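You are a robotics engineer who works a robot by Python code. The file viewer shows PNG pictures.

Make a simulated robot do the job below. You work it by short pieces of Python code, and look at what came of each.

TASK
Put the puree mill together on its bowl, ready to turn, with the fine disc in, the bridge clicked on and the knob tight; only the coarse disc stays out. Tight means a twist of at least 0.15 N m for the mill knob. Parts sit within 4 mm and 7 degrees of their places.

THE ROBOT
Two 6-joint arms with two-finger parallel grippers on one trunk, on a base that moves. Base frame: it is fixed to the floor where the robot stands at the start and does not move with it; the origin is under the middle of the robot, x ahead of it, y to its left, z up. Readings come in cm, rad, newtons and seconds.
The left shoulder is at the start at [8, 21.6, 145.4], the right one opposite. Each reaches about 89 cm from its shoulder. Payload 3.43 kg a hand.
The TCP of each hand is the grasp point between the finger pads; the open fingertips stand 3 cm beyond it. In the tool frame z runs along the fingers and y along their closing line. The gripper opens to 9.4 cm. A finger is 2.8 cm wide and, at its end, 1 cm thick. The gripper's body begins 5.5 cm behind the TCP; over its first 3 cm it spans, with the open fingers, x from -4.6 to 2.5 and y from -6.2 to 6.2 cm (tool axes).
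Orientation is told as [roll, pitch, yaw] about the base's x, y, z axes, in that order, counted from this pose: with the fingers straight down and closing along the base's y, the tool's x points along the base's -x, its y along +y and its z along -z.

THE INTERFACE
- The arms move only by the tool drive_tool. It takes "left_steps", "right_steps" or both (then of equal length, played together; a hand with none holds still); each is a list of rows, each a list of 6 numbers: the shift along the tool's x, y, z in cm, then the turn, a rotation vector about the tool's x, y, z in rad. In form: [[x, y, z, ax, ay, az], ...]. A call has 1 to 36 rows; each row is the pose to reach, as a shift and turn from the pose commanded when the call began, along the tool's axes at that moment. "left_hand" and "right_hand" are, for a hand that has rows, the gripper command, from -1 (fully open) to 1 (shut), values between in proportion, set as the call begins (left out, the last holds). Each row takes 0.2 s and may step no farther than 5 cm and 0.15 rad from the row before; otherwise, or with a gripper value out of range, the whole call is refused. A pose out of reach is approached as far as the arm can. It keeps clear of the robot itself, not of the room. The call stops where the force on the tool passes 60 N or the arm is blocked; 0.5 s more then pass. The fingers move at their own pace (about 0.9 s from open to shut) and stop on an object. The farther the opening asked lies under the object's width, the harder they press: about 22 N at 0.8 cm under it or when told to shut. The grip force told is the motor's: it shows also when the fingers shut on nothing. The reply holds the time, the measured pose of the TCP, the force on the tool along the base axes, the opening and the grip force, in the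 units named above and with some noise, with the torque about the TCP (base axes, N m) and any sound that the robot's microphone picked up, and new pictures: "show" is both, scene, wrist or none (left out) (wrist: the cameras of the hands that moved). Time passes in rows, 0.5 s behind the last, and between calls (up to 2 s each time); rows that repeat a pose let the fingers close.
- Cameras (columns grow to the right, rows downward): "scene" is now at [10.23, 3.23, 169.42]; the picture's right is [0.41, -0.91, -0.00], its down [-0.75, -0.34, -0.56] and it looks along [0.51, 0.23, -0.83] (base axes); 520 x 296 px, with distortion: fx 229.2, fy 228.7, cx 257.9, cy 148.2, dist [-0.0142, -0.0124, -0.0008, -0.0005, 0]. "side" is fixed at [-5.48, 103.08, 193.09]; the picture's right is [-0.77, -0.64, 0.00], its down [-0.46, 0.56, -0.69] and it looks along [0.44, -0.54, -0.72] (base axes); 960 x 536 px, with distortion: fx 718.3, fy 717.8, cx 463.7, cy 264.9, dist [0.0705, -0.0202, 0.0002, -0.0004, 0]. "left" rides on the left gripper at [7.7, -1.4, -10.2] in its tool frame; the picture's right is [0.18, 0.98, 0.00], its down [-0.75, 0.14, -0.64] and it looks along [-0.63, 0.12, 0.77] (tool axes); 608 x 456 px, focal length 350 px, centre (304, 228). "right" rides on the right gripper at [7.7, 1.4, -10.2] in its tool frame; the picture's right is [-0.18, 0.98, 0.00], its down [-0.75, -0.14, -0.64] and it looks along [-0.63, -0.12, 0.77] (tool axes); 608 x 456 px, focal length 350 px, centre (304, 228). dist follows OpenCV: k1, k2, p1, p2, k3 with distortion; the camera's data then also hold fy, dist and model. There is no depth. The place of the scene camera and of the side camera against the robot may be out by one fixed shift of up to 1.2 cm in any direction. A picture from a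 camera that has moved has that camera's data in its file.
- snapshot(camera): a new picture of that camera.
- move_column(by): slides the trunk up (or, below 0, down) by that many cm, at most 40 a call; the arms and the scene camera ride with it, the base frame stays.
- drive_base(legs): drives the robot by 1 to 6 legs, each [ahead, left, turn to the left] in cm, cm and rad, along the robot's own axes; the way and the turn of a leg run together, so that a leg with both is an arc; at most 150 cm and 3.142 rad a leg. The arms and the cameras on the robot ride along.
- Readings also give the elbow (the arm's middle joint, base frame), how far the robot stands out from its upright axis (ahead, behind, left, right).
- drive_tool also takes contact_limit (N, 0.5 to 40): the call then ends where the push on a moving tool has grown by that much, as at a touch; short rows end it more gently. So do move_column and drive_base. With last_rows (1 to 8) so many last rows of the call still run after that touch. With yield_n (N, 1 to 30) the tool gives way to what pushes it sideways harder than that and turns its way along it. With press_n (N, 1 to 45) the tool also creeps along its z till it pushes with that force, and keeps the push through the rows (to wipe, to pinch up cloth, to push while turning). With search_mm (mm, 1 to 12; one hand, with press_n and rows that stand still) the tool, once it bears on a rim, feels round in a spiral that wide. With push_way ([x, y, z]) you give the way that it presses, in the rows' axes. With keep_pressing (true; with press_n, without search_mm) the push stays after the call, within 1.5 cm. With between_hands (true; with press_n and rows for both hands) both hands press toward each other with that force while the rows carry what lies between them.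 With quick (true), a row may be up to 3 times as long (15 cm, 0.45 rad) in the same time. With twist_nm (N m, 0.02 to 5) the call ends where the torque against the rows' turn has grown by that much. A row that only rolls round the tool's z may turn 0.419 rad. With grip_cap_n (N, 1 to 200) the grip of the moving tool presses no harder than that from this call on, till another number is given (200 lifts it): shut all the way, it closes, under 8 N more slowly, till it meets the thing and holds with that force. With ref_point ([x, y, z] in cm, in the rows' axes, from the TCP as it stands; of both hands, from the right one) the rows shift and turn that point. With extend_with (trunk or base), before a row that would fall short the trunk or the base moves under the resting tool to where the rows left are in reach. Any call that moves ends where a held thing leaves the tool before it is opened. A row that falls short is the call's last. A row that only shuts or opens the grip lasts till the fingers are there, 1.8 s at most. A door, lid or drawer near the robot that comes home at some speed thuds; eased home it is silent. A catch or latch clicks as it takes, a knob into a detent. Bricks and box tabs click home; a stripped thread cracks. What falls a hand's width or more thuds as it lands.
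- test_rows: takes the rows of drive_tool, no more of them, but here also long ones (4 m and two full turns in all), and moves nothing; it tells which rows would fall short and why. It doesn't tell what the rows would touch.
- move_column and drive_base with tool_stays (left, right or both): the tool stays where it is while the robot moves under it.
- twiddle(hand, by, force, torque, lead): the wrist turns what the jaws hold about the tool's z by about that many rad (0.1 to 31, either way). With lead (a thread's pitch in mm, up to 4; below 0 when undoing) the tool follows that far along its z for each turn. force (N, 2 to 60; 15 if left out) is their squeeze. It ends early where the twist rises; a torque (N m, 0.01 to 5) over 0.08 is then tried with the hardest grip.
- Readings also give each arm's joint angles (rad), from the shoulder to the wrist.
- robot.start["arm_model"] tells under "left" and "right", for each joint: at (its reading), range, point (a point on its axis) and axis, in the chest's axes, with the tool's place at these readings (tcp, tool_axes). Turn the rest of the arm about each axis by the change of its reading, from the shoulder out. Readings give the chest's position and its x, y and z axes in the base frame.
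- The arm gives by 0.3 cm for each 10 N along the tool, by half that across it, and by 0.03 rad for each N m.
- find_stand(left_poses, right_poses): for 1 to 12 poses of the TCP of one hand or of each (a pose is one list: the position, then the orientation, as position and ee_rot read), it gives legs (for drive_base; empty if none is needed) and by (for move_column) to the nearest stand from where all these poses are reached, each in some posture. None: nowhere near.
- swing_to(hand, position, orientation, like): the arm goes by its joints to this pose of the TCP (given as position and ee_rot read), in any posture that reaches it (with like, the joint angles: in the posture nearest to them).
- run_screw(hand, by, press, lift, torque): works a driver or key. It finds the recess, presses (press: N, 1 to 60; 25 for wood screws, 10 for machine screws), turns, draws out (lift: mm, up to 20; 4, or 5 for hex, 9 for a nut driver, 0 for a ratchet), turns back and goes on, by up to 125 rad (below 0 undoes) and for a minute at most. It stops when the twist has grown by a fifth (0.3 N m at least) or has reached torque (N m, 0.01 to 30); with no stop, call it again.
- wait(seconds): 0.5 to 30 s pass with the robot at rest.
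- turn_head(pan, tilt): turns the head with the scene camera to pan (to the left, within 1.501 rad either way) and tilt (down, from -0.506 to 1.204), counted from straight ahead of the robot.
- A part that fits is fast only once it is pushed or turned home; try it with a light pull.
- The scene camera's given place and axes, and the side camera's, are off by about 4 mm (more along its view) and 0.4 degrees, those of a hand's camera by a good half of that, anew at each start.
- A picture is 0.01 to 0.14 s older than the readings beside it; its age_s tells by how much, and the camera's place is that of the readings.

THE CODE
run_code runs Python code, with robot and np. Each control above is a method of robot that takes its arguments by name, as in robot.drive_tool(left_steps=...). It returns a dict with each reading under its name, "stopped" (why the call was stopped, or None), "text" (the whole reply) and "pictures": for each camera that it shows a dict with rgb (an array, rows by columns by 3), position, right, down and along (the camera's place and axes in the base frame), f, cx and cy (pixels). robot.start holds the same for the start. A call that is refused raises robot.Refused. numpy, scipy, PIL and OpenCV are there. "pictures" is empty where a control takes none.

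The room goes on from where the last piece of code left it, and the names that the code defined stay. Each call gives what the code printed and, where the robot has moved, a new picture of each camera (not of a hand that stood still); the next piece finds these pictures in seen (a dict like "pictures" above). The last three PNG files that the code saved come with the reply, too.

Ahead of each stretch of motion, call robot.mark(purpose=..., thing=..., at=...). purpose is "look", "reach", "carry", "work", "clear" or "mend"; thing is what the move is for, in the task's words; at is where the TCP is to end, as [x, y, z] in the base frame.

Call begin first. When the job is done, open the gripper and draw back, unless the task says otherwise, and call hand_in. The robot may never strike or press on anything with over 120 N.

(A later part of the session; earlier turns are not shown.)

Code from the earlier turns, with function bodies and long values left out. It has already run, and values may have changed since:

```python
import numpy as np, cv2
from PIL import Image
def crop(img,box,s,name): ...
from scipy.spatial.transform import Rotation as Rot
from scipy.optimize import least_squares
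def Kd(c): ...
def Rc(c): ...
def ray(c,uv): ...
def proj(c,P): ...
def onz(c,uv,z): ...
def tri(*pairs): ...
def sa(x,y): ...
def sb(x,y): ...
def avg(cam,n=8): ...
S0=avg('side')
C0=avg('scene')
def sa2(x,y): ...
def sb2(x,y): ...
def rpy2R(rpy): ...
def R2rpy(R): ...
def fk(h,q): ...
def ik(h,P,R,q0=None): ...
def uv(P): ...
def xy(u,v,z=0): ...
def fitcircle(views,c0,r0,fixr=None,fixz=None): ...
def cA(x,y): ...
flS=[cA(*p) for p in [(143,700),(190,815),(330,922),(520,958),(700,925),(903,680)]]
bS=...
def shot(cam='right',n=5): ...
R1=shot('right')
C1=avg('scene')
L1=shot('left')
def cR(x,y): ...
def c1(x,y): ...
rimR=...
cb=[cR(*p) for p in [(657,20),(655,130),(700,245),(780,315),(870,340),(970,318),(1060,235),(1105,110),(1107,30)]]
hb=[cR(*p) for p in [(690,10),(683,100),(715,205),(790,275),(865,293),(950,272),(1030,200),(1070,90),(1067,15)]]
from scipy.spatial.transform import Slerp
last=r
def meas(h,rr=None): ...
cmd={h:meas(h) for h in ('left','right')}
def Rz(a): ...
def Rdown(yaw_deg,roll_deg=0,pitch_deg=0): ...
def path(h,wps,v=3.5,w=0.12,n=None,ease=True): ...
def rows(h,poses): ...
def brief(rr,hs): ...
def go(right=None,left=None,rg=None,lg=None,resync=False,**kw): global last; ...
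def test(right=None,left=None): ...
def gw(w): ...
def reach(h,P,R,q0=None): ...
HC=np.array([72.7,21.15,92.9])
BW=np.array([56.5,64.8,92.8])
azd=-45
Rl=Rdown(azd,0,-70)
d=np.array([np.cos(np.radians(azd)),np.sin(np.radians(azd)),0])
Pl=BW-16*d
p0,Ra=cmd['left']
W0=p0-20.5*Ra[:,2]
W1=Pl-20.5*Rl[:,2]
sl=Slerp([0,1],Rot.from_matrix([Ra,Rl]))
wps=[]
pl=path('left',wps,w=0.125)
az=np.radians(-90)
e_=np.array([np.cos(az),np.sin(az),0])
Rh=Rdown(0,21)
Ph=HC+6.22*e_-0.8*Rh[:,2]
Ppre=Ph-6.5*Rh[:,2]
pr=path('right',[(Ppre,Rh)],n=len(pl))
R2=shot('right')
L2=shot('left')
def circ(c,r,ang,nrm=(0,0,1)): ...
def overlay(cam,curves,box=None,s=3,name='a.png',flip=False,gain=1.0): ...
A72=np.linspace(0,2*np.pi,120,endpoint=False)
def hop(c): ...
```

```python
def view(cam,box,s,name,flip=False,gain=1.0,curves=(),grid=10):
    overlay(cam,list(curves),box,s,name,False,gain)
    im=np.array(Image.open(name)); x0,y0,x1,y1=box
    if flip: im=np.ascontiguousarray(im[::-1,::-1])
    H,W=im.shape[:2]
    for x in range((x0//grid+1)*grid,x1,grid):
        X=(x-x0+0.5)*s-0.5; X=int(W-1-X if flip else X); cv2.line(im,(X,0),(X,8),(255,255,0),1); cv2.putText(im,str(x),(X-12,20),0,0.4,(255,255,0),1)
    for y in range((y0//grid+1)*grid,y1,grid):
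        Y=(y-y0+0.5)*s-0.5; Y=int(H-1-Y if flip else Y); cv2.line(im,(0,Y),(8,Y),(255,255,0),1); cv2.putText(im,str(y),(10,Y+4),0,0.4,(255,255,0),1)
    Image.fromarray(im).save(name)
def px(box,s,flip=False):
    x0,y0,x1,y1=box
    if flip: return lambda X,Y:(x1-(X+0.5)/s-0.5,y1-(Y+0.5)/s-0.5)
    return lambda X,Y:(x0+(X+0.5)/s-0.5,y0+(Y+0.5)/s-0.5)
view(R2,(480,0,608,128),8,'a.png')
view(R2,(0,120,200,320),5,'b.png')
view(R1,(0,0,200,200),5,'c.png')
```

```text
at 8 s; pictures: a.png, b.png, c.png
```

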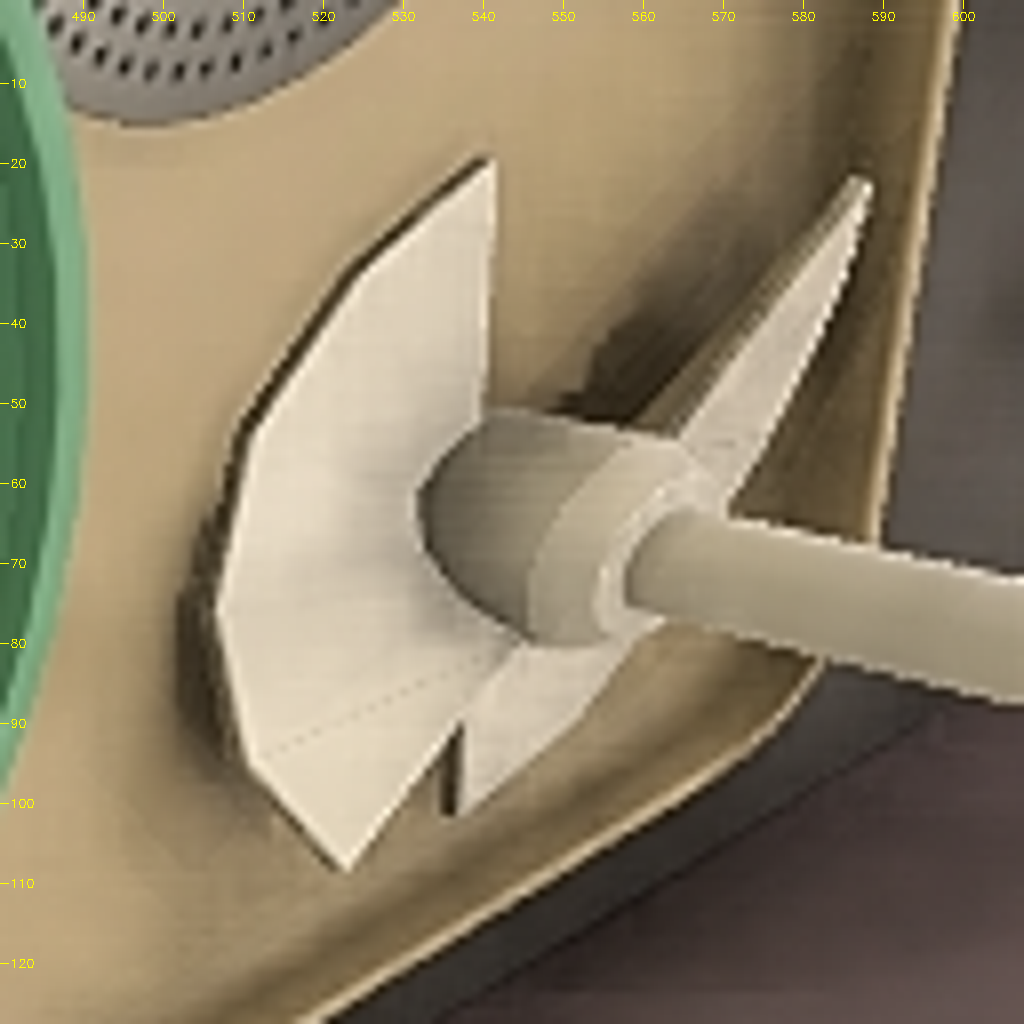

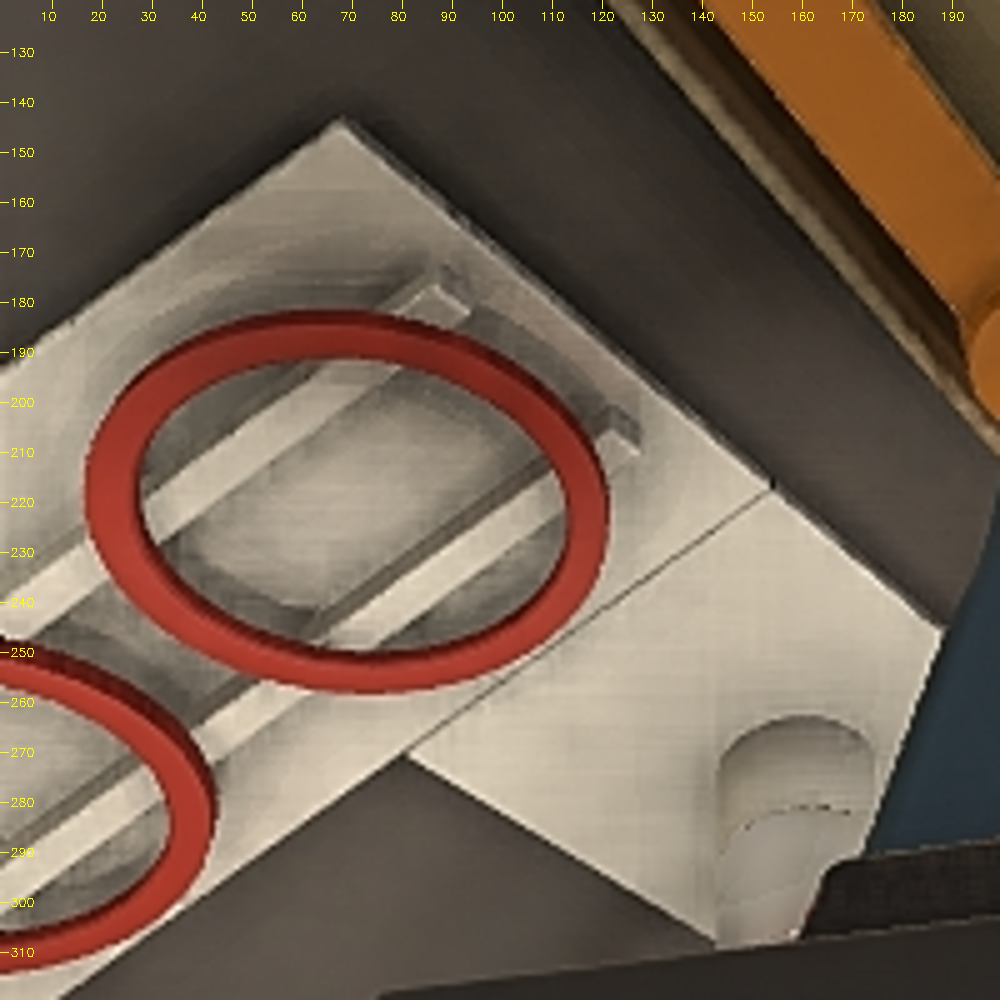

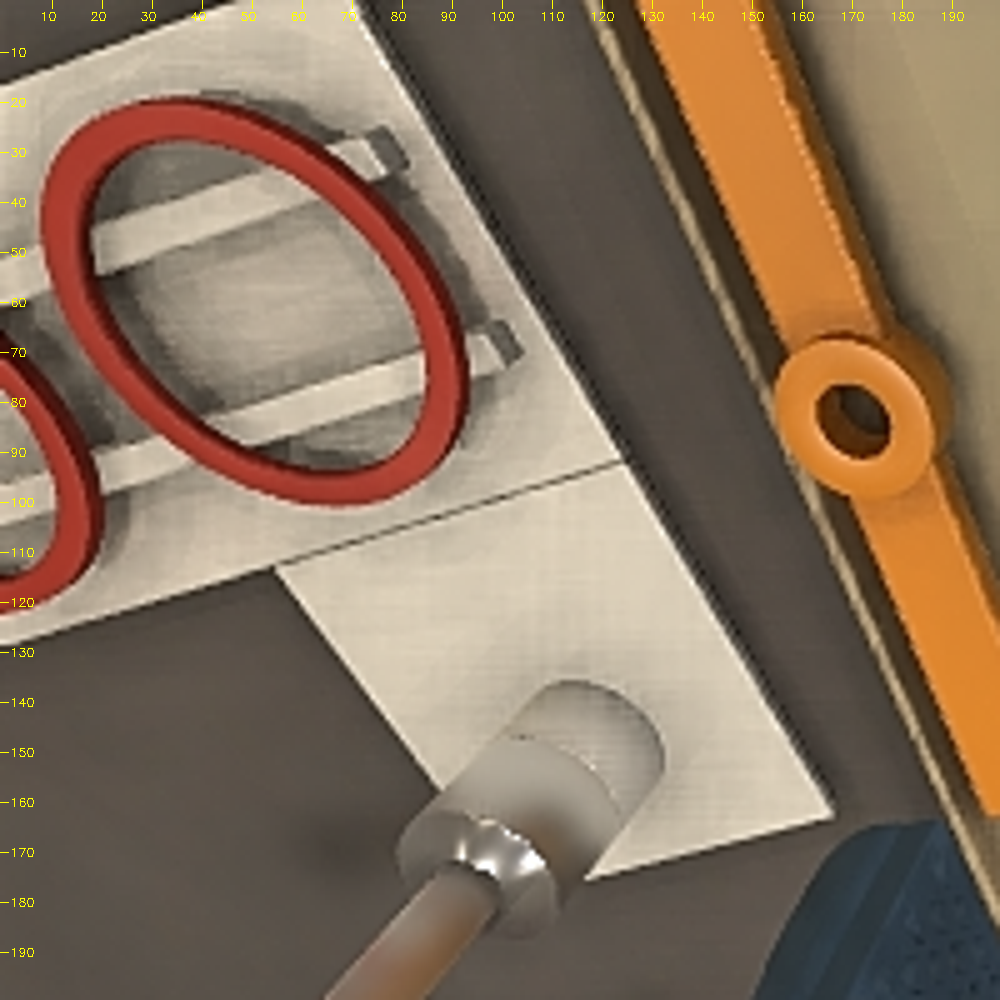

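```python
SH={}  # name -> (cam dict, mount group)
def addshot(n,c,g): SH[n]=(c,g)
for n,c,g in [('R1',R1,'R'),('R2',R2,'R'),('L1',L1,'L'),('L2',L2,'L'),('S',S0,'S'),('C0',C0,'C'),('C1',C1,'C')]: addshot(n,c,g)
PT={};CI={}
def addpt(name,**kw): PT.setdefault(name,{}).update(kw)
def addci(name,init=None,**kw):
    d=CI.setdefault(name,{'init':init,'obs':{}}); d['obs'].update({k:np.array(v,float) for k,v in kw.items()})
r1b=px((470,0,608,160),7); r2a=px((480,0,608,128),8); s9=px((315,220,470,320),9); r1c=px((0,0,200,200),5); r2b=px((0,120,200,320),5); r2c=px((110,70,250,215),8); l2=px((130,0,430,130),5,True); r2h=px((240,0,520,210),5)
addpt('bladeAlow',R1=r1b(588,327),R2=r2a(495,160),S=s9(438,484))
addpt('bladeAhigh',R1=r1b(257,932),R2=r2a(345,870))
addpt('bladeBhigh',R1=r1b(931,463),R2=r2a(872,185),S=s9(296,512))
addpt('bladeBlow',R1=r1b(436,953),R2=r2a(460,816),S=s9(160,378))
addpt('seam',R1=r1c(627,461),R2=r2b(773,488))
addpt('inner',R1=r1c(275,568),R2=r2b(406,754))
addpt('rail',R1=r1c(508,370),R2=r2b(641,452))
addpt('farc',R1=r1c(835,816),S=cA(552,120))
addpt('nearc',R2=r2b(341,121),S=cA(1222,290))
addpt('bridgehole',R1=r1c(853,422),R2=r2c(813,970),S=cA(775,272),C0=sb(806,328))
addpt('pur1',L2=l2(436,28),S=sa2(510,280),C0=sb2(580,355),C1=c1(507,152))
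addpt('pur2',L2=l2(629,72),S=sa2(645,147),C0=sb2(644,367),C1=c1(636,203))
addpt('white',L1=(107.5,146),S=sa2(1068,946),C0=sb2(447,592),C1=c1(179,583))
addpt('finepeg',S=s9(708,460),C0=sb(326,296),C1=c1(769,514))
addpt('coarsepeg',S=s9(1106,650),C0=sb(262,442),C1=c1(709,684))
addpt('crankhole',S=(455+581/14-.5,205+583/14-.5),C0=sb(566,574),C1=c1(1023,912))
addpt('shafttop',S=s9(247,124),C0=sb(321,72),C1=c1(815,298))
addpt('earL',R1=cR(921,619),S=cA(128,440),L2=l2(1022,392))
addci('rim',[72.7,21,92.3,6.6],R1=rimR,R2=[r2h(*p) for p in [(390,5),(290,150),(225,320),(206,490),(225,670),(300,835),(430,945),(520,977),(830,930),(1000,815),(1130,640),(1222,440),(1255,220),(1240,70)]])
addci('hole',[72.7,21,86,3.5],R1=hb,R2=[r2h(*p) for p in [(550,70),(640,95),(715,175),(747,290),(730,420),(660,535),(560,600),(480,610),(400,580),(340,515)]])
addci('conebot',[72.7,21,87,4],R1=cb,R2=[r2h(*p) for p in [(720,65),(790,150),(825,290),(805,440),(740,565),(650,640),(540,668)]])
addci('bowl',[56.5,64.8,92,6.04],S=bS,L2=[l2(*p) for p in [(138,428),(200,392),(330,386),(500,402),(700,445),(880,505),(990,565),(1015,605),(960,632),(800,625),(600,595),(400,550),(220,488)]],C1=[c1(*p) for p in [(114,340),(145,277),(222,247),(298,276),(328,340),(298,408),(222,438),(145,408)]])
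def corr(c,m,s=None,shift=None):
    R=Rc(c); p=np.array(c['position'],float)+R.T@m[:3]; R=Rot.from_rotvec(m[3:]).as_matrix()@R
    if s is not None: p=p+s[:3]; R=R@Rot.from_rotvec(s[3:]).as_matrix()
    if shift is not None: p=p+shift
    d=dict(c); d['position']=p; d['right'],d['down'],d['along']=R; return d
def cdist(cam,c,r,pp,nrm=(0,0,1)):
    U=proj(cam,circ(c,r,np.linspace(0,2*np.pi,361),nrm)); A=U[:-1];D=U[1:]-A
    out=[]
    for p in pp:
        t=np.clip(((p-A)*D).sum(1)/(D*D).sum(1),0,1); E=p-(A+t[:,None]*D); i=np.argmin((E*E).sum(1))
        out.append((D[i,0]*E[i,1]-D[i,1]*E[i,0])/np.linalg.norm(D[i]))
    return np.array(out)
MOUNT={g:np.zeros(6) for g in 'RLSC'};SHIFT=np.zeros(3);SN={};X={}
def bundle(verbose=True):
    global SHIFT
    G='RLSC';sn=[n for n in SH if SH[n][1]!='S'];pn=[n for n in PT if len(PT[n])>1];cn=list(CI)
    x0=np.concatenate([MOUNT[g] for g in G]+[SHIFT]+[SN.get(n,np.zeros(6)) for n in sn]+[X[n] if n in X else tri(*[(SH[k][0],v) for k,v in PT[n].items()])[0] for n in pn]+[X.get(n,np.array(CI[n]['init'],float)) for n in cn])
    def un(x):
        M={g:x[6*i:6*i+6] for i,g in enumerate(G)};sh=x[24:27];o=27
        s={n:x[o+6*i:o+6*i+6] for i,n in enumerate(sn)};o+=6*len(sn)
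        P={n:x[o+3*i:o+3*i+3] for i,n in enumerate(pn)};o+=3*len(pn)
        P.update({n:x[o+4*i:o+4*i+4] for i,n in enumerate(cn)});return M,sh,s,P
    def f(x,rep=False):
        M,sh,s,P=un(x);cams={n:corr(c,M[g],s.get(n),sh if g in 'SC' else None) for n,(c,g) in SH.items()};res=[]
        for g in G: res.append(M[g]/(np.r_[[.15]*3,[.003]*3] if g in 'RL' else np.r_[.25,.25,.4,[.005]*3]))
        res.append(sh/0.6)
        for n in sn: res.append(s[n]/np.r_[[.06]*3,[.002]*3])
        for n in pn:
            for k,v in PT[n].items():
                e=proj(cams[k],P[n])[0]-v;res.append(e/0.5)
                if rep and np.abs(e).max()>0.8: print('  res',n,k,e)
        for n in cn:
            for k,v in CI[n]['obs'].items():
                e=cdist(cams[k],P[n][:3],P[n][3],v);res.append(e/0.7)
                if rep: print('  circ',n,k,e.mean().round(2),e.std().round(2))
        return np.concatenate(res)
    sol=least_squares(f,x0,loss='soft_l1',f_scale=2,x_scale='jac',max_nfev=25);M,sh,s,P=un(sol.x)
    MOUNT.update(M);SHIFT=sh;SN.update(s);X.update(P)
    if verbose:
        f(sol.x,True);print('mount',M,'shift',sh)
        for n in P: print(n,P[n])
def cc(c,g,n=None): return corr(c,MOUNT[g],SN.get(n),SHIFT if g in 'SC' else None)
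import time;t0=time.time();bundle();print(time.time()-t0);print(SN)
```

```text
circ rim R1 -0.14 0.7
  circ rim R2 0.17 0.66
  circ hole R1 0.33 0.37
  circ hole R2 -0.34 0.7
  circ conebot R1 -0.02 0.57
  circ conebot R2 0.1 0.92
  circ bowl S -0.01 0.58
  circ bowl L2 -0.06 0.64
  circ bowl C1 -0.07 0.27
mount {'R': array([ 0.022,  0.018,  0.08 , -0.001,  0.002,  0.   ]), 'L': array([-0.032, -0.06 ,  0.216,  0.003, -0.002,  0.001]), 'S': array([-0.19 ,  0.046, -0.244,  0.003, -0.   ,  0.002]), 'C': array([ 0.128,  0.232, -0.223,  0.008, -0.004, -0.001])} shift [-0.302 -0.086 -0.091]
bladeAlow [73.892 38.749 85.624]
bladeAhigh [80.386 37.116 87.049]
bladeBhigh [74.786 42.208 87.047]
bladeBlow [81.22  40.471 85.593]
seam [78.847  4.624 85.575]
inner [80.913 -1.939 85.699]
rail [77.234  3.483 86.235]
farc [85.545  6.652 85.415]
nearc [71.986  2.447 85.63 ]
bridgehole [77.317  9.309 87.616]
pur1 [73.629 57.715 98.25 ]
pur2 [74.881 50.188 98.268]
white [45.369 59.995 86.509]
finepeg [68.621 35.381 87.282]
coarsepeg [57.934 34.    87.322]
crankhole [57.318 15.981 86.611]
shafttop [77.599 39.602 95.322]
earL [81.357 22.594 90.242]
rim [73.028 21.176 91.875  6.749]
hole [73.019 21.2   85.742  3.549]
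conebot [73.039 21.21  86.999  4.05 ]
bowl [56.767 65.43  91.851  6.107]
51.44474744796753
{'R1': array([ 0.023, -0.012,  0.019, -0.   ,  0.001,  0.   ]), 'R2': array([-0.009,  0.027, -0.018,  0.001, -0.002, -0.   ]), 'L1': array([-0.012,  0.014, -0.013, -0.001, -0.001, -0.   ]), 'L2': array([ 0.001, -0.029,  0.014,  0.002,  0.001, -0.   ]), 'C0': array([-0.008, -0.006, -0.001,  0.   , -0.001,  0.   ]), 'C1': array([ 0.001, -0.006, -0.002,  0.001,  0.   ,  0.   ])}
at 8 s; pictures: none, as the robot has not moved
```

```python
R1c=cc(R1,'R','R1');R2c=cc(R2,'R','R2');L2c=cc(L2,'L','L2');Sc=cc(S0,'S');C1c=cc(C1,'C','C1')
def fit_rz(views,cxy,z0,r0):
    s=least_squares(lambda x:np.concatenate([cdist(c,np.r_[cxy,x[0]],x[1],np.array(pp)) for c,pp in views]),[z0,r0]);return s.x,s.fun.std()
cxy=[73.03,21.19]
print('cone top',fit_rz([(R2c,[r2h(*p) for p in [(1207,120),(1215,220),(1197,400),(1118,600),(990,785),(850,893)]]),(R1c,[cR(*p) for p in [(478,100),(515,300),(603,445),(720,520),(870,553),(1050,512),(1195,395),(1292,240),(1325,70)]])],cxy,91.5,6.3))
print('flange',fit_rz([(R2c,[r2h(*p) for p in [(240,5),(150,160),(113,330),(117,500),(160,650),(240,760)]]),(Sc,flS)],cxy,88,6.8))
print('ledge',fit_rz([(R2c,[r2h(*p) for p in [(600,36),(700,80),(760,170),(780,290),(755,440),(680,565),(560,635),(480,645)]])],cxy,85.8,4))
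def hop(c): 
    c=np.array(c); return [circ(c,6.75,A72),circ(c+[0,0,-6.13],3.55,A72),circ(c+[0,0,-4.87],4.05,A72),circ(c+[0,0,-3.9],6.9,A72)]
view(L2c,(130,0,240,80),12,'a.png',flip=True,curves=hop([73.03,21.19,91.87]))
view(R2c,(240,0,520,210),5,'b.png',curves=hop([73.03,21.19,91.87]))
```

```text
cone top (array([91.77 ,  6.316]), np.float64(0.7447912476144187))
flange (array([87.987,  6.779]), np.float64(0.47410993282671093))
ledge (array([85.942,  4.009]), np.float64(0.6465821042200381))
at 8 s; pictures: a.png, b.png
```

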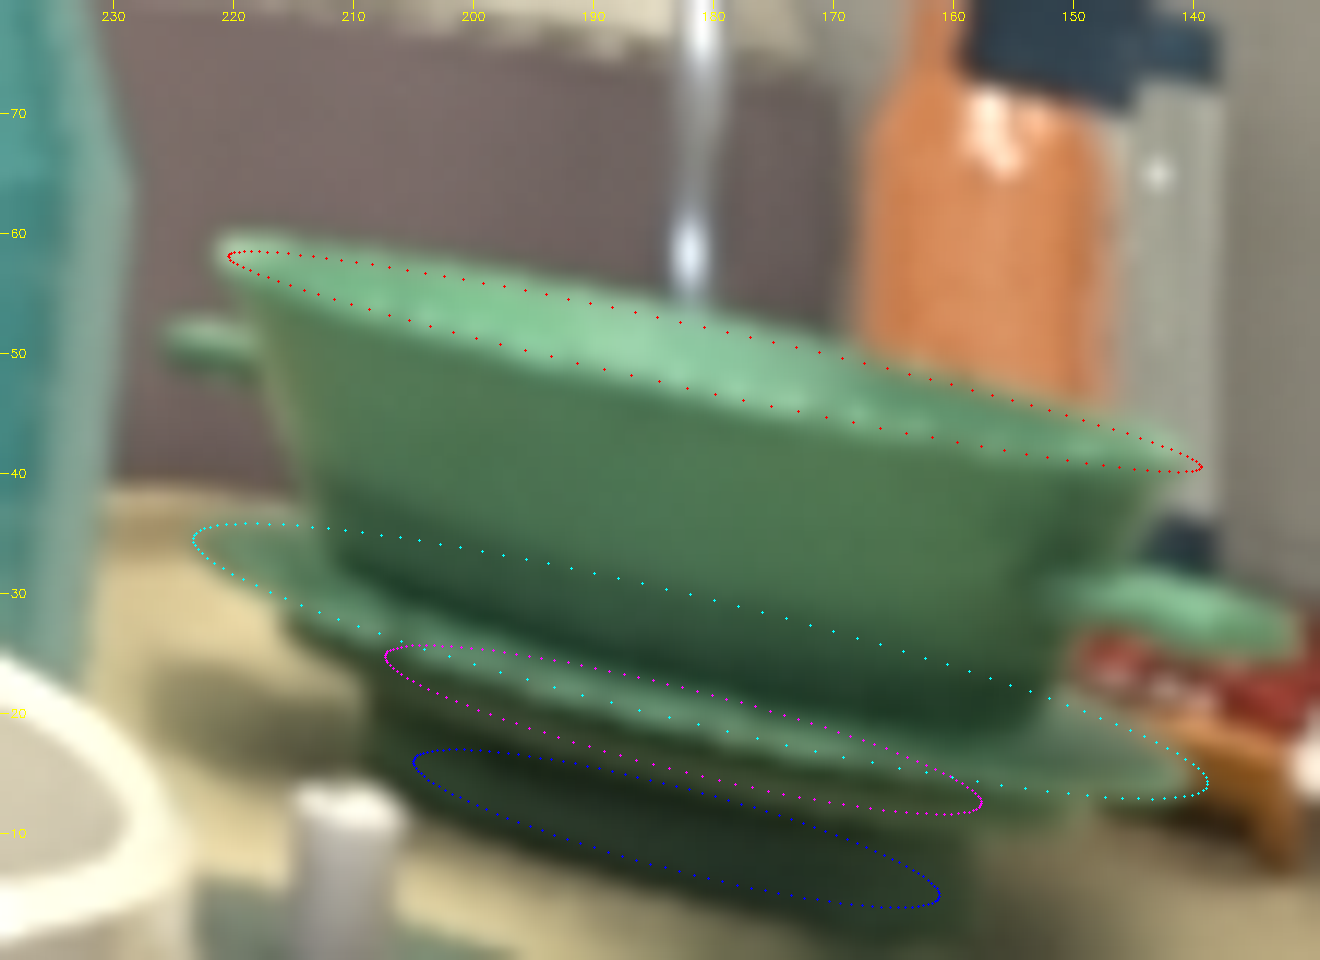

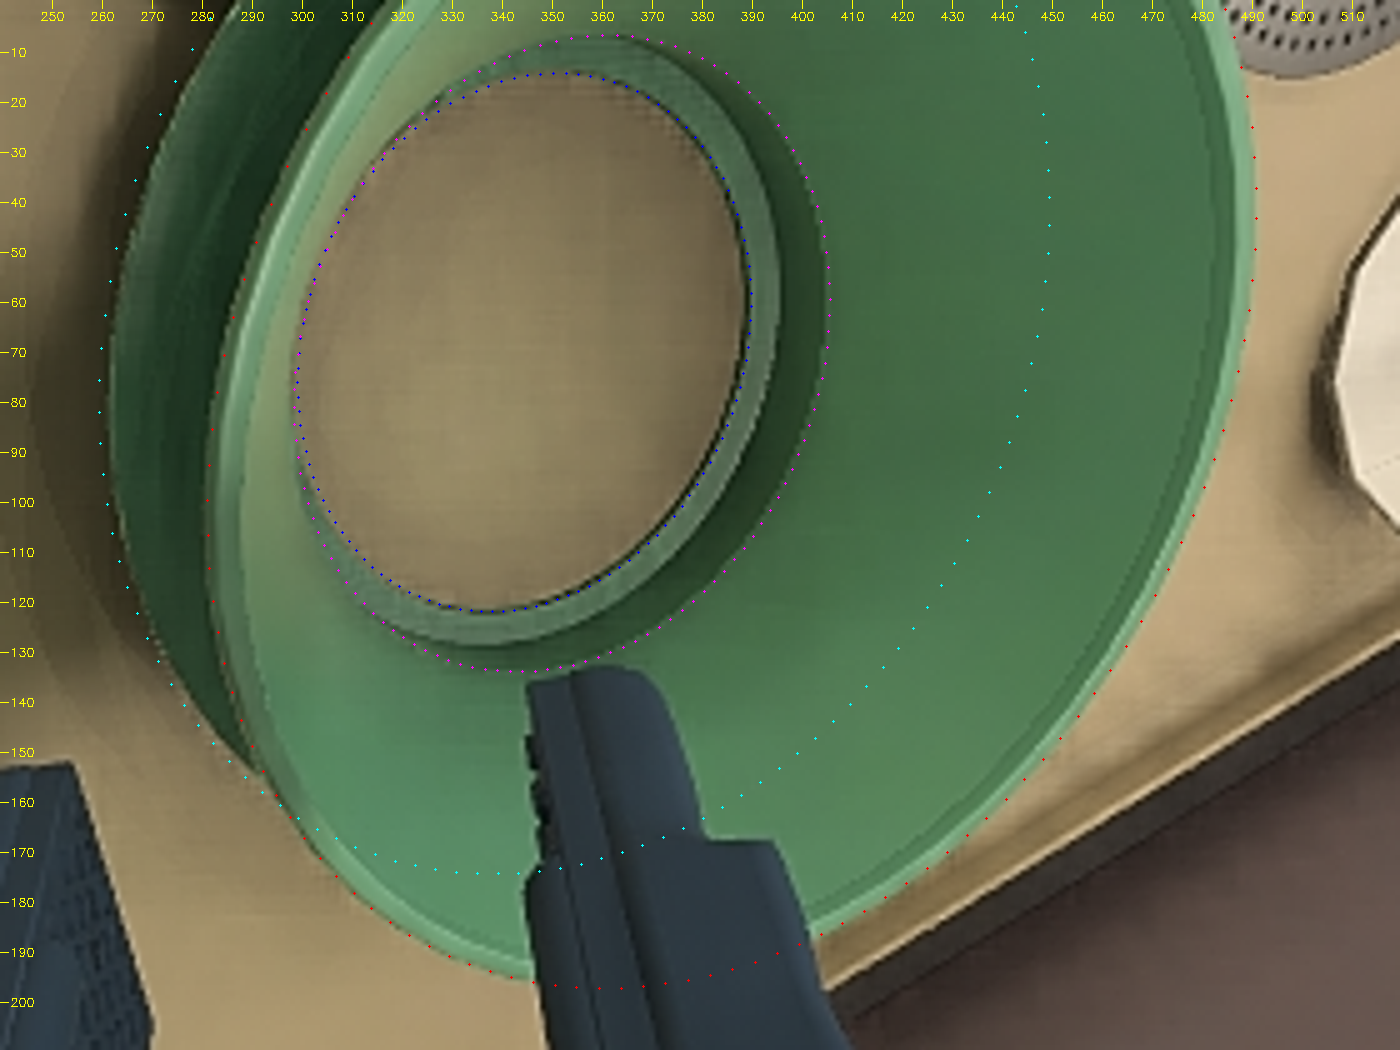

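```python
cmd['right']=meas('right'); cmd['left']=meas('left')
HC=np.array([73.03,21.19,91.87]); Rh=Rdown(0,25)
Ph=np.array([73.03,21.19-6.42,91.8])-0.6*Rh[:,2]; print(Ph)
robot.mark(purpose='reach',thing='mill hopper',at=list(Ph))
rr=go(path('right',[(Ph-3.2*Rh[:,2],Rh),(Ph,Rh)],v=2.0))
if not rr['stopped'] and np.linalg.norm(rr['right_contact_force'])<3:
    rr=go([cmd['right']],rg=1)
R3=shot('right')
view(cc(R3,'R'),(200,0,608,300),3,'a.png',curves=hop(HC))
```

```text
[73.03  14.516 92.344]
stopped: None t 9.9 chest z 150.68
right [73.13, 14.41, 92.36] [25.1   0.29  0.29] F [0.1, 0.4, -0.5] T [-0.01, 0.02, -0.02] w 3.6 0.0 q [0.531, 0.49, 0.0, 0.895, 0.415, -1.532, -0.353]
>> right joints allow a turn about the tool's z of: [3.316, -2.618]
stopped: None t 10.8 chest z 150.68
right [73.19, 14.52, 92.34] [25.1   0.29  0.29] F [-0.6, 0.3, -0.8] T [0.03, -0.03, 0.01] w 0.44 21.8 q [0.531, 0.492, 0.0, 0.892, 0.415, -1.531, -0.354]
>> right joints allow a turn about the tool's z of: [3.316, -2.618]
at 11 s; pictures: scene, right, side, a.png
```

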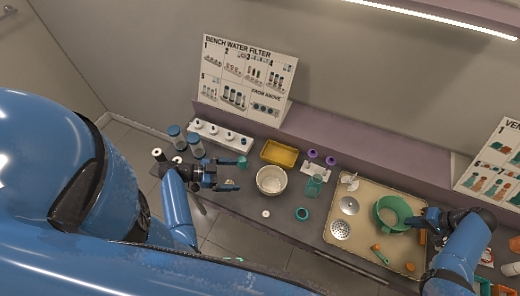

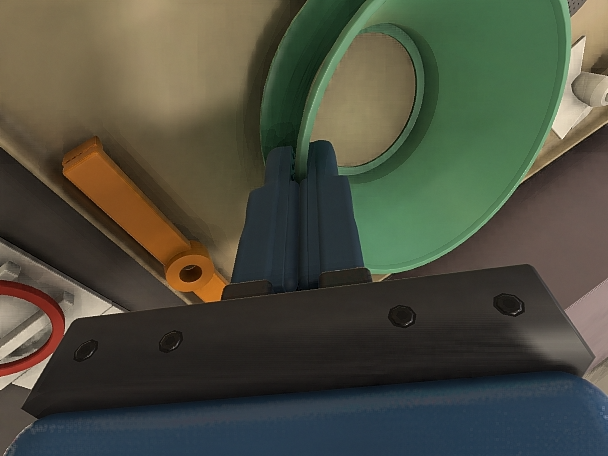

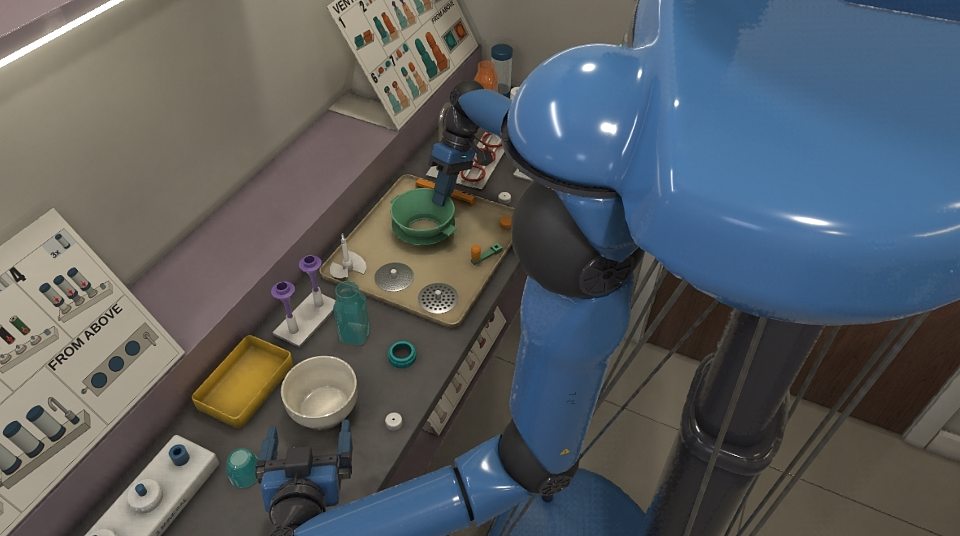

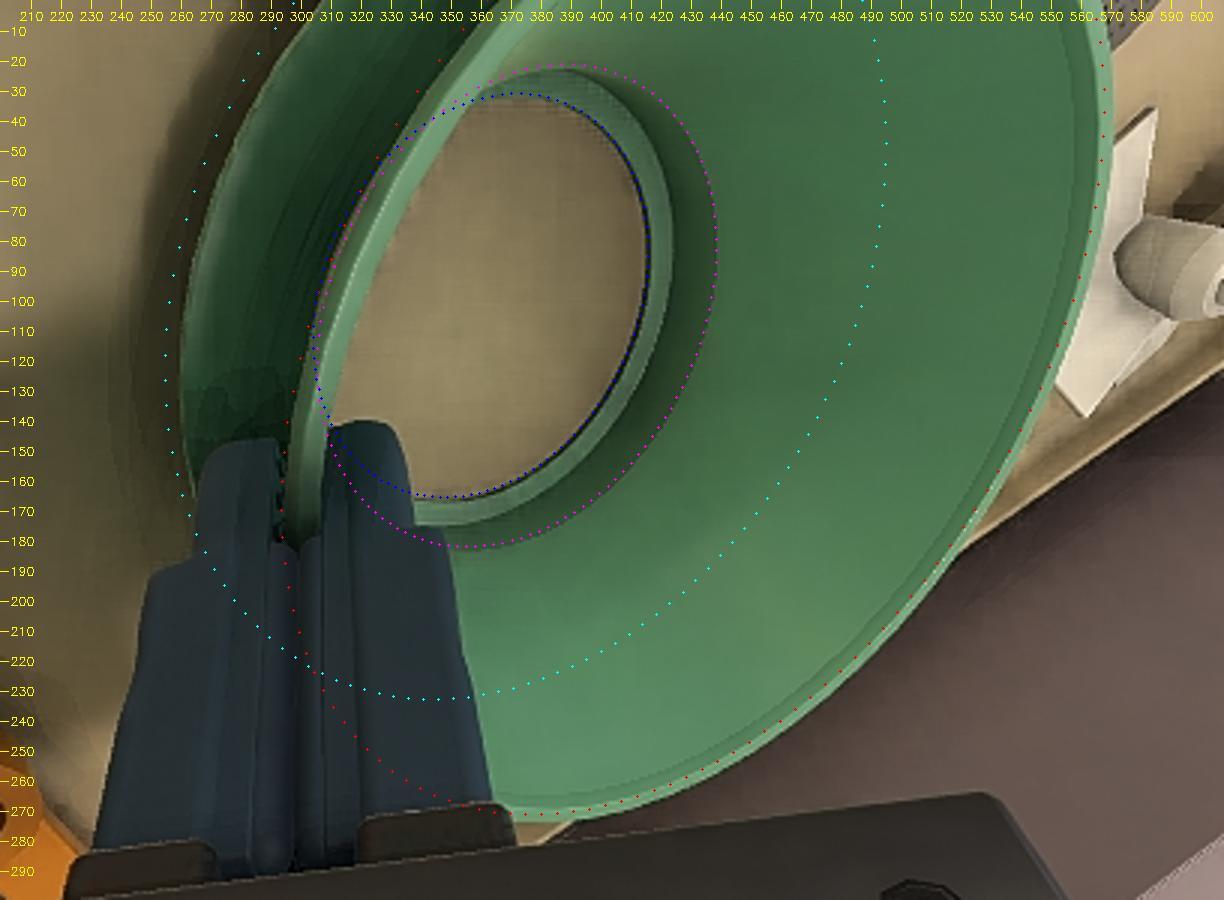

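```python
addshot('R3',R3,'R')
BW=np.array([56.77,65.43,91.85])
p0,Rg=cmd['right']; off=p0-HC
def hp(c,dd): 
    Q=Rz(np.radians(dd)); return (np.array(c)+Q@off,Q@Rg)
wps=[hp(HC+[0,0,4],0),hp([70.5,25,103],-6),hp([65,37,107.5],-20),hp([59.5,52,107.8],-35),hp([57,63.5,105.5],-44),hp([BW[0],BW[1],HC[2]+7.5],-45)]
ps=path('right',wps,v=3.6);print(len(ps))
print([round(reach('right',*p)[1],2) for p in ps[::2]])
t=robot.test_rows(right_steps=rows('right',ps))['text'];print(t)
if 'every row' in t:
    robot.mark(purpose='carry',thing='mill hopper',at=list(hp([BW[0],BW[1],HC[2]+4.2],-45)[0]))
    rr=go(ps)
    R4=shot('right');L4=shot('left');C4=avg('scene');S4=avg('side')
    c=[BW[0],BW[1],HC[2]+7.5]
    view(cc(R4,'R'),(200,0,608,300),3,'a.png',curves=hop(c)+[circ(BW,6.1,A72)])
    view(cc(L4,'L'),(190,0,450,200),5,'b.png',flip=True,curves=hop(c)+[circ(BW,6.1,A72)])
```

```text
20
[np.float64(0.0), np.float64(0.0), np.float64(0.0), np.float64(0.0), np.float64(0.0), np.float64(0.0), np.float64(0.0), np.float64(0.0), np.float64(0.0), np.float64(0.0)]
every row is in reach
stopped: None t 15.3 chest z 150.68
right [51.88, 60.49, 99.93] [ 25.1    0.23 -44.69] F [-0.1, 0.1, -1.2] T [-0.03, 0.04, 0.0] w 0.44 21.5 q [-0.777, 0.113, 0.0, 1.681, -0.091, -1.365, 1.787]
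>> right joints allow a turn about the tool's z of: [1.222, -4.712]
at 15 s; pictures: scene, right, side, a.png, b.png
```

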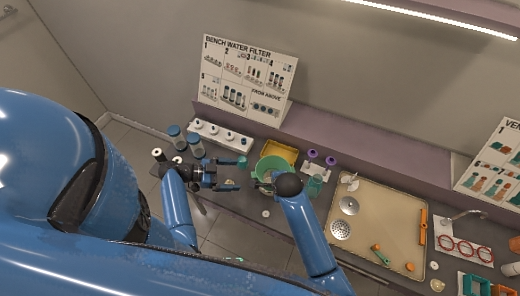

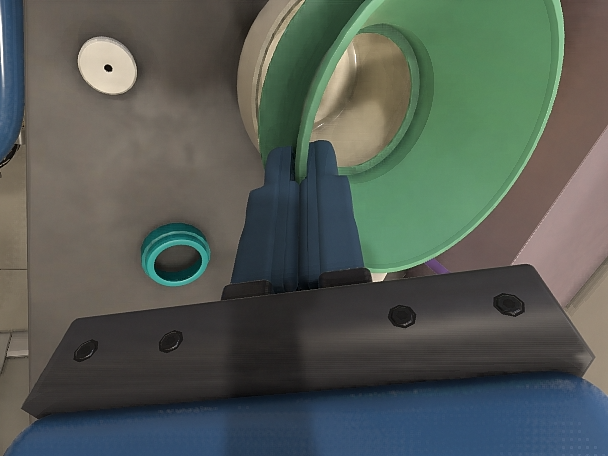

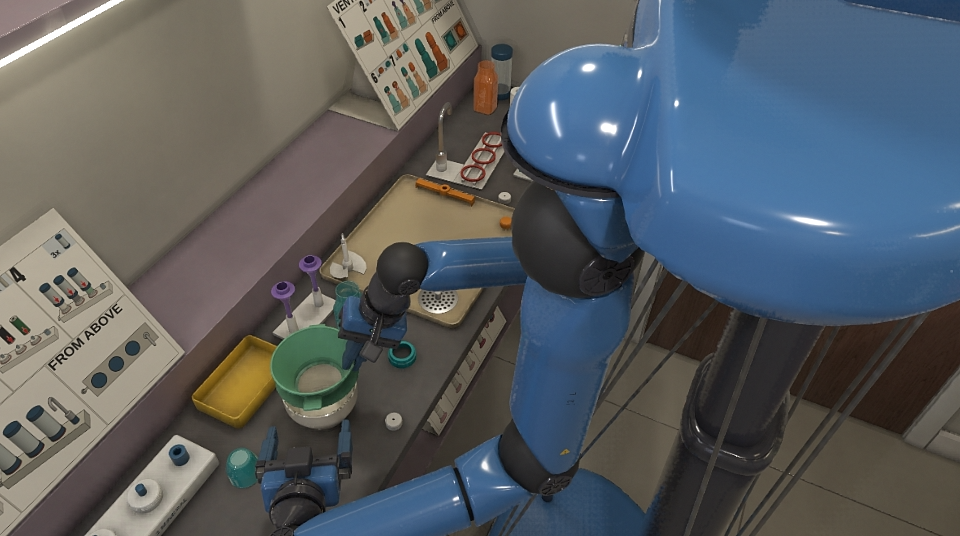

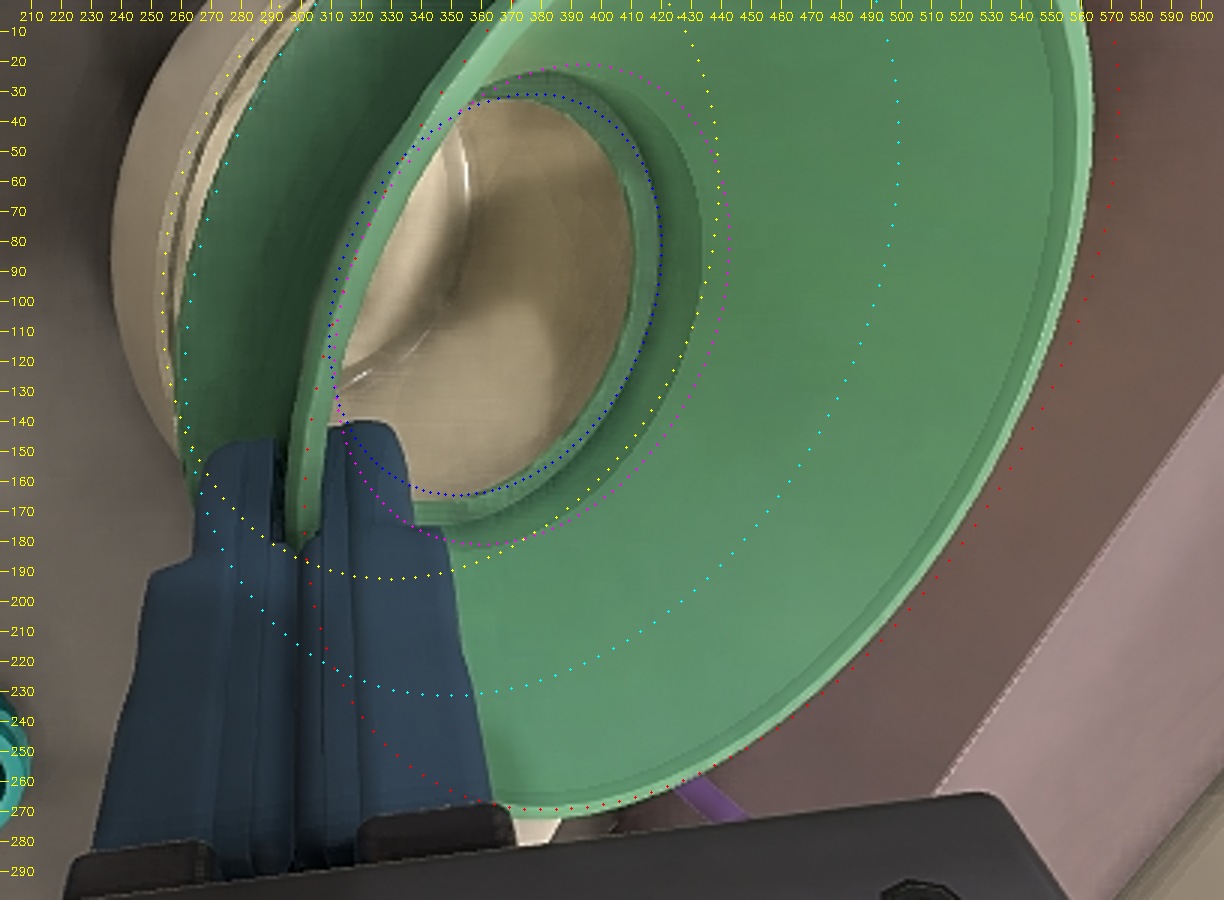

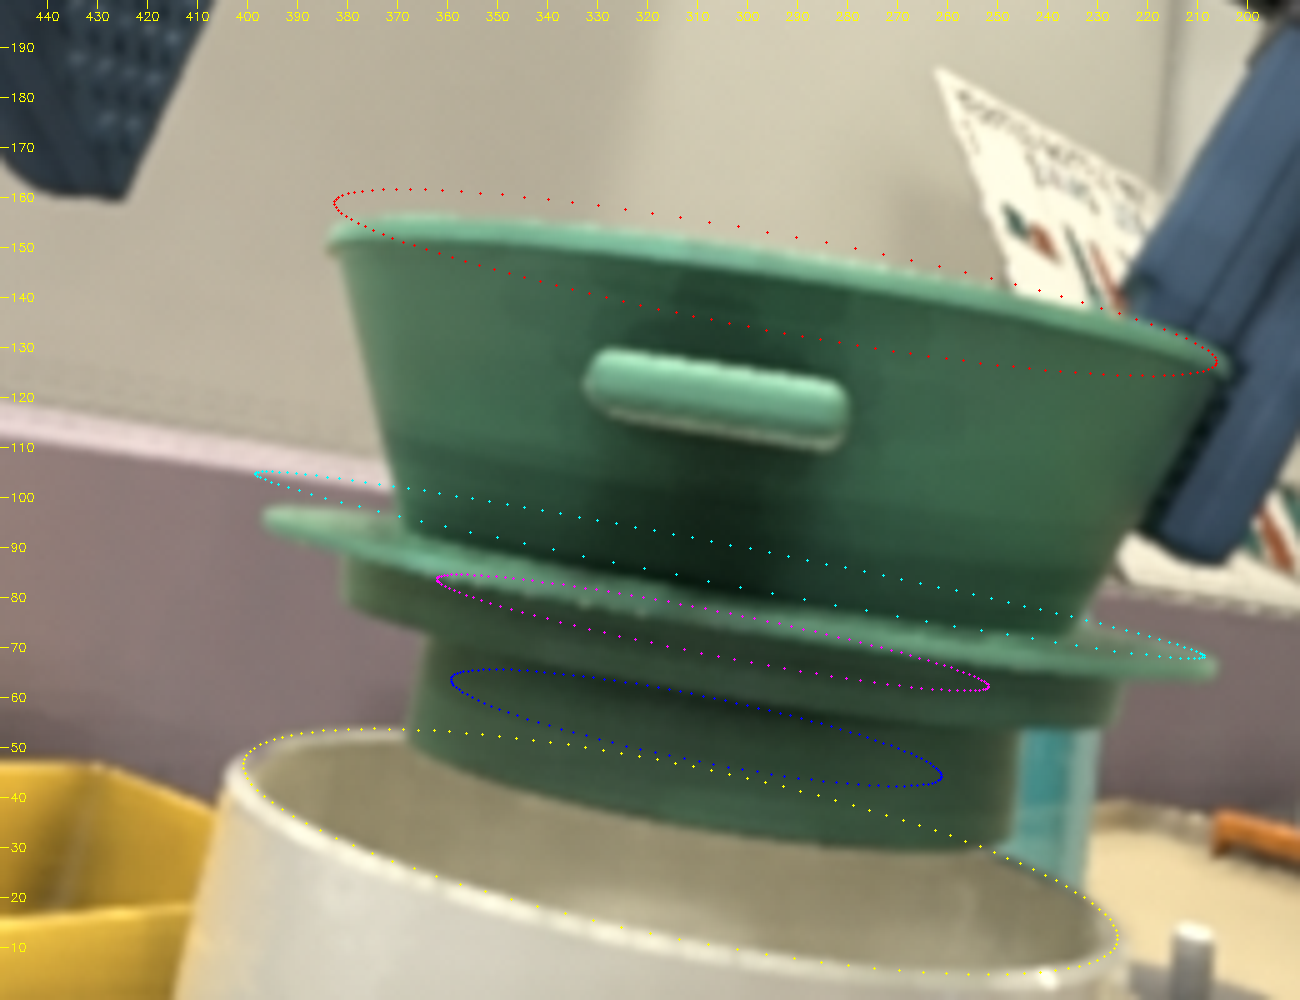

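```python
ra=px((200,0,608,300),3); lb=px((190,0,450,200),5,True)
R4c=cc(R4,'R');L4c=cc(L4,'L','L2')
obs=[(R4c,-6.13,3.55,[ra(*p) for p in [(520,97),(590,130),(625,190),(633,260),(615,370),(560,455),(480,497),(420,502)]]),
(R4c,0,6.72,[ra(*p) for p in [(1080,5),(1093,130),(1075,300),(1010,480),(900,640),(760,757),(620,812),(530,817),(500,5),(400,140),(335,270),(297,420),(286,520)]]),
(R4c,-3.9,6.78,[ra(*p) for p in [(305,5),(225,140),(185,280),(175,400),(185,470)]]),
(L4c,0.05,6.75,[lb(*p) for p in [(327,245),(1228,365),(420,222),(600,230),(800,253),(1000,291),(1150,329)]]),
(L4c,-4.0,6.8,[lb(*p) for p in [(262,516),(1218,668),(500,573),(800,628),(1050,662)]])]
ring=[lb(*p) for p in [(345,600),(430,633),(700,690),(900,718),(1020,728),(1112,720)]]
base=[lb(*p) for p in [(408,742),(500,782),(700,828),(900,850),(1010,843)]]
def f(x):
    n=np.array([x[3],x[4],1]);n/=np.linalg.norm(n)
    return np.concatenate([cdist(c,x[:3]+dz*n,r_,np.array(pp),n) for c,dz,r_,pp in obs]+[cdist(L4c,x[:3]+x[5]*n,x[6],np.array(ring),n),cdist(L4c,x[:3]+x[7]*n,x[8],np.array(base),n)])
s=least_squares(f,[56.7,65.3,99.2,0.02,0.02,-4.9,5.6,-6.6,4.3]);print(s.x,s.fun.std(),s.fun.round(1))
HF=s.x.copy()
view(R4c,(225,0,325,170),7,'a.png',curves=[circ(BW,6.1,A72)])
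view(R4c,(60,20,220,300),4,'b.png')
print(proj(R4c,X['white']))
```

```text
[56.577 65.371 99.378 -0.006  0.041 -4.896  5.72  -6.5    4.655] 1.9929435003988711 [ 3.   1.  -1.5 -3.7 -2.2 -1.  -2.3 -1.1  0.2  0.1  2.6  4.9  5.   3.4  0.8 -0.5 -4.  -2.   0.3  1.1  3.2  1.6  1.4  0.6  1.3  0.9 -5.4 -1.4  2.3
  0.8 -0.1  0.5  1.3  2.8  1.3 -0.7 -0.6 -0.2  0.9  0.7 -0.1 -0.3 -0.2 -1.   0.4  0.3 -0.1 -0.2 -0.4]
[[109.099  66.47 ]]
at 15 s; pictures: a.png, b.png
```

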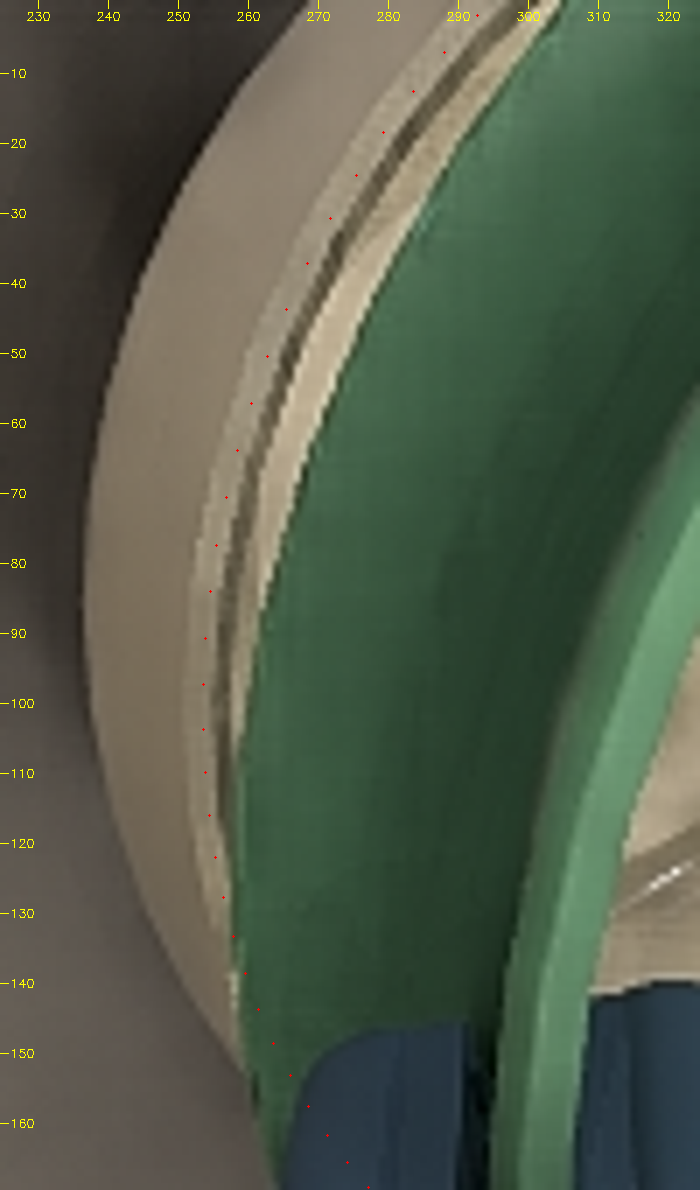

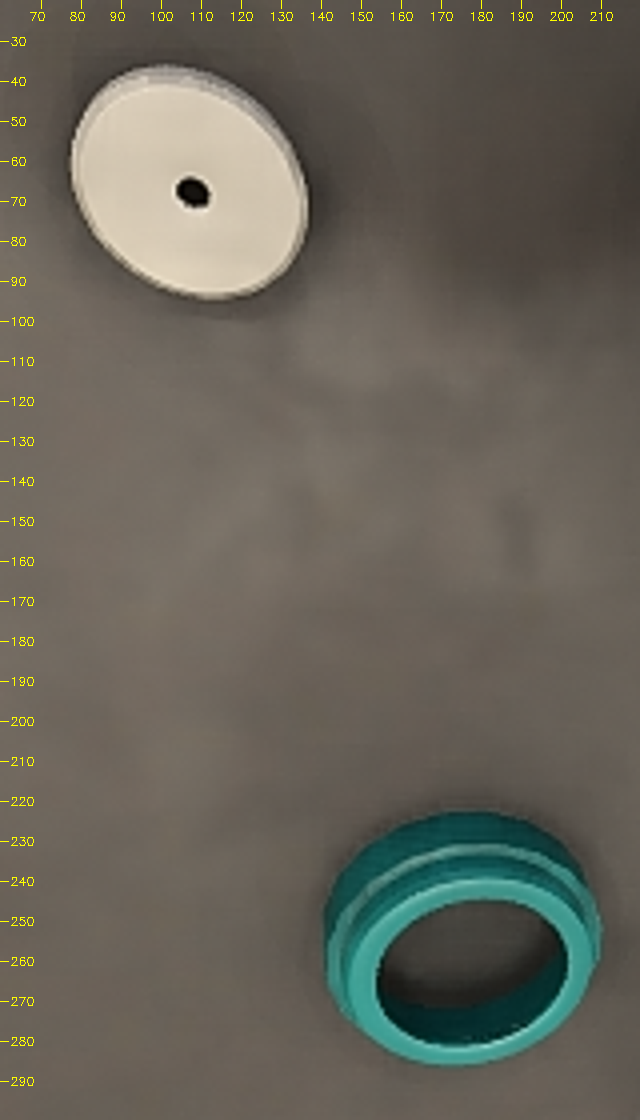

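```python
def fit1(obs,x0=(56.7,65.3,99.2,0.02,0.02)):
    def f(x):
        n=np.array([x[3],x[4],1]);n/=np.linalg.norm(n)
        return np.concatenate([cdist(c,x[:3]+dz*n,r_,np.array(pp),n) for c,dz,r_,pp in obs]+[0.3*(x[:3]-x0[:3])])
    s=least_squares(f,x0);print(s.x,s.fun.std(),s.fun.round(1));return s.x
xr=fit1(obs[:3]);xl=fit1(obs[3:])
print(L4['position'],L2['position'],L4['along'],L2['along'],last['left_position'],last['left_ee_rot'])
def hop2(x):
    n=np.array([x[3],x[4],1]);n/=np.linalg.norm(n)
    return [circ(x[:3]+dz*n,r_,A72,n) for dz,r_ in ((0,6.75),(-6.13,3.55),(-4.87,4.05),(-3.9,6.78))]
view(L4c,(190,0,450,200),5,'a.png',flip=True,curves=hop2(xr)+[circ(BW,6.1,A72)])
view(cc(S4,'S'),(260,315,370,435),9,'b.png',curves=hop2(xr)+[circ(BW,6.1,A72)])
```

```text
[56.505 65.253 99.516  0.003  0.027] 1.9147237021935928 [ 2.4  0.4 -1.8 -3.7 -1.9 -0.6 -2.2 -1.6 -2.  -1.8  1.2  4.1  4.6  2.8 -0.5 -2.7 -2.  -0.8  0.5  0.2  1.5  1.1  0.5 -0.8 -0.5 -1.1 -0.1 -0.   0.1]
[56.657 65.387 99.118  0.03   0.02 ] 0.8335523007087138 [-1.6 -1.   0.9  0.5  0.1  0.6  0.7  1.4  1.  -1.3 -0.3 -0.2 -0.   0.  -0. ]
[35.61 83.91 96.48] [35.61 83.91 96.45] [ 0.75  -0.574  0.329] [ 0.749 -0.573  0.331] [45.14, 76.33, 100.28] [-0.003, -1.22, -0.777]
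at 15 s; pictures: a.png, b.png
```

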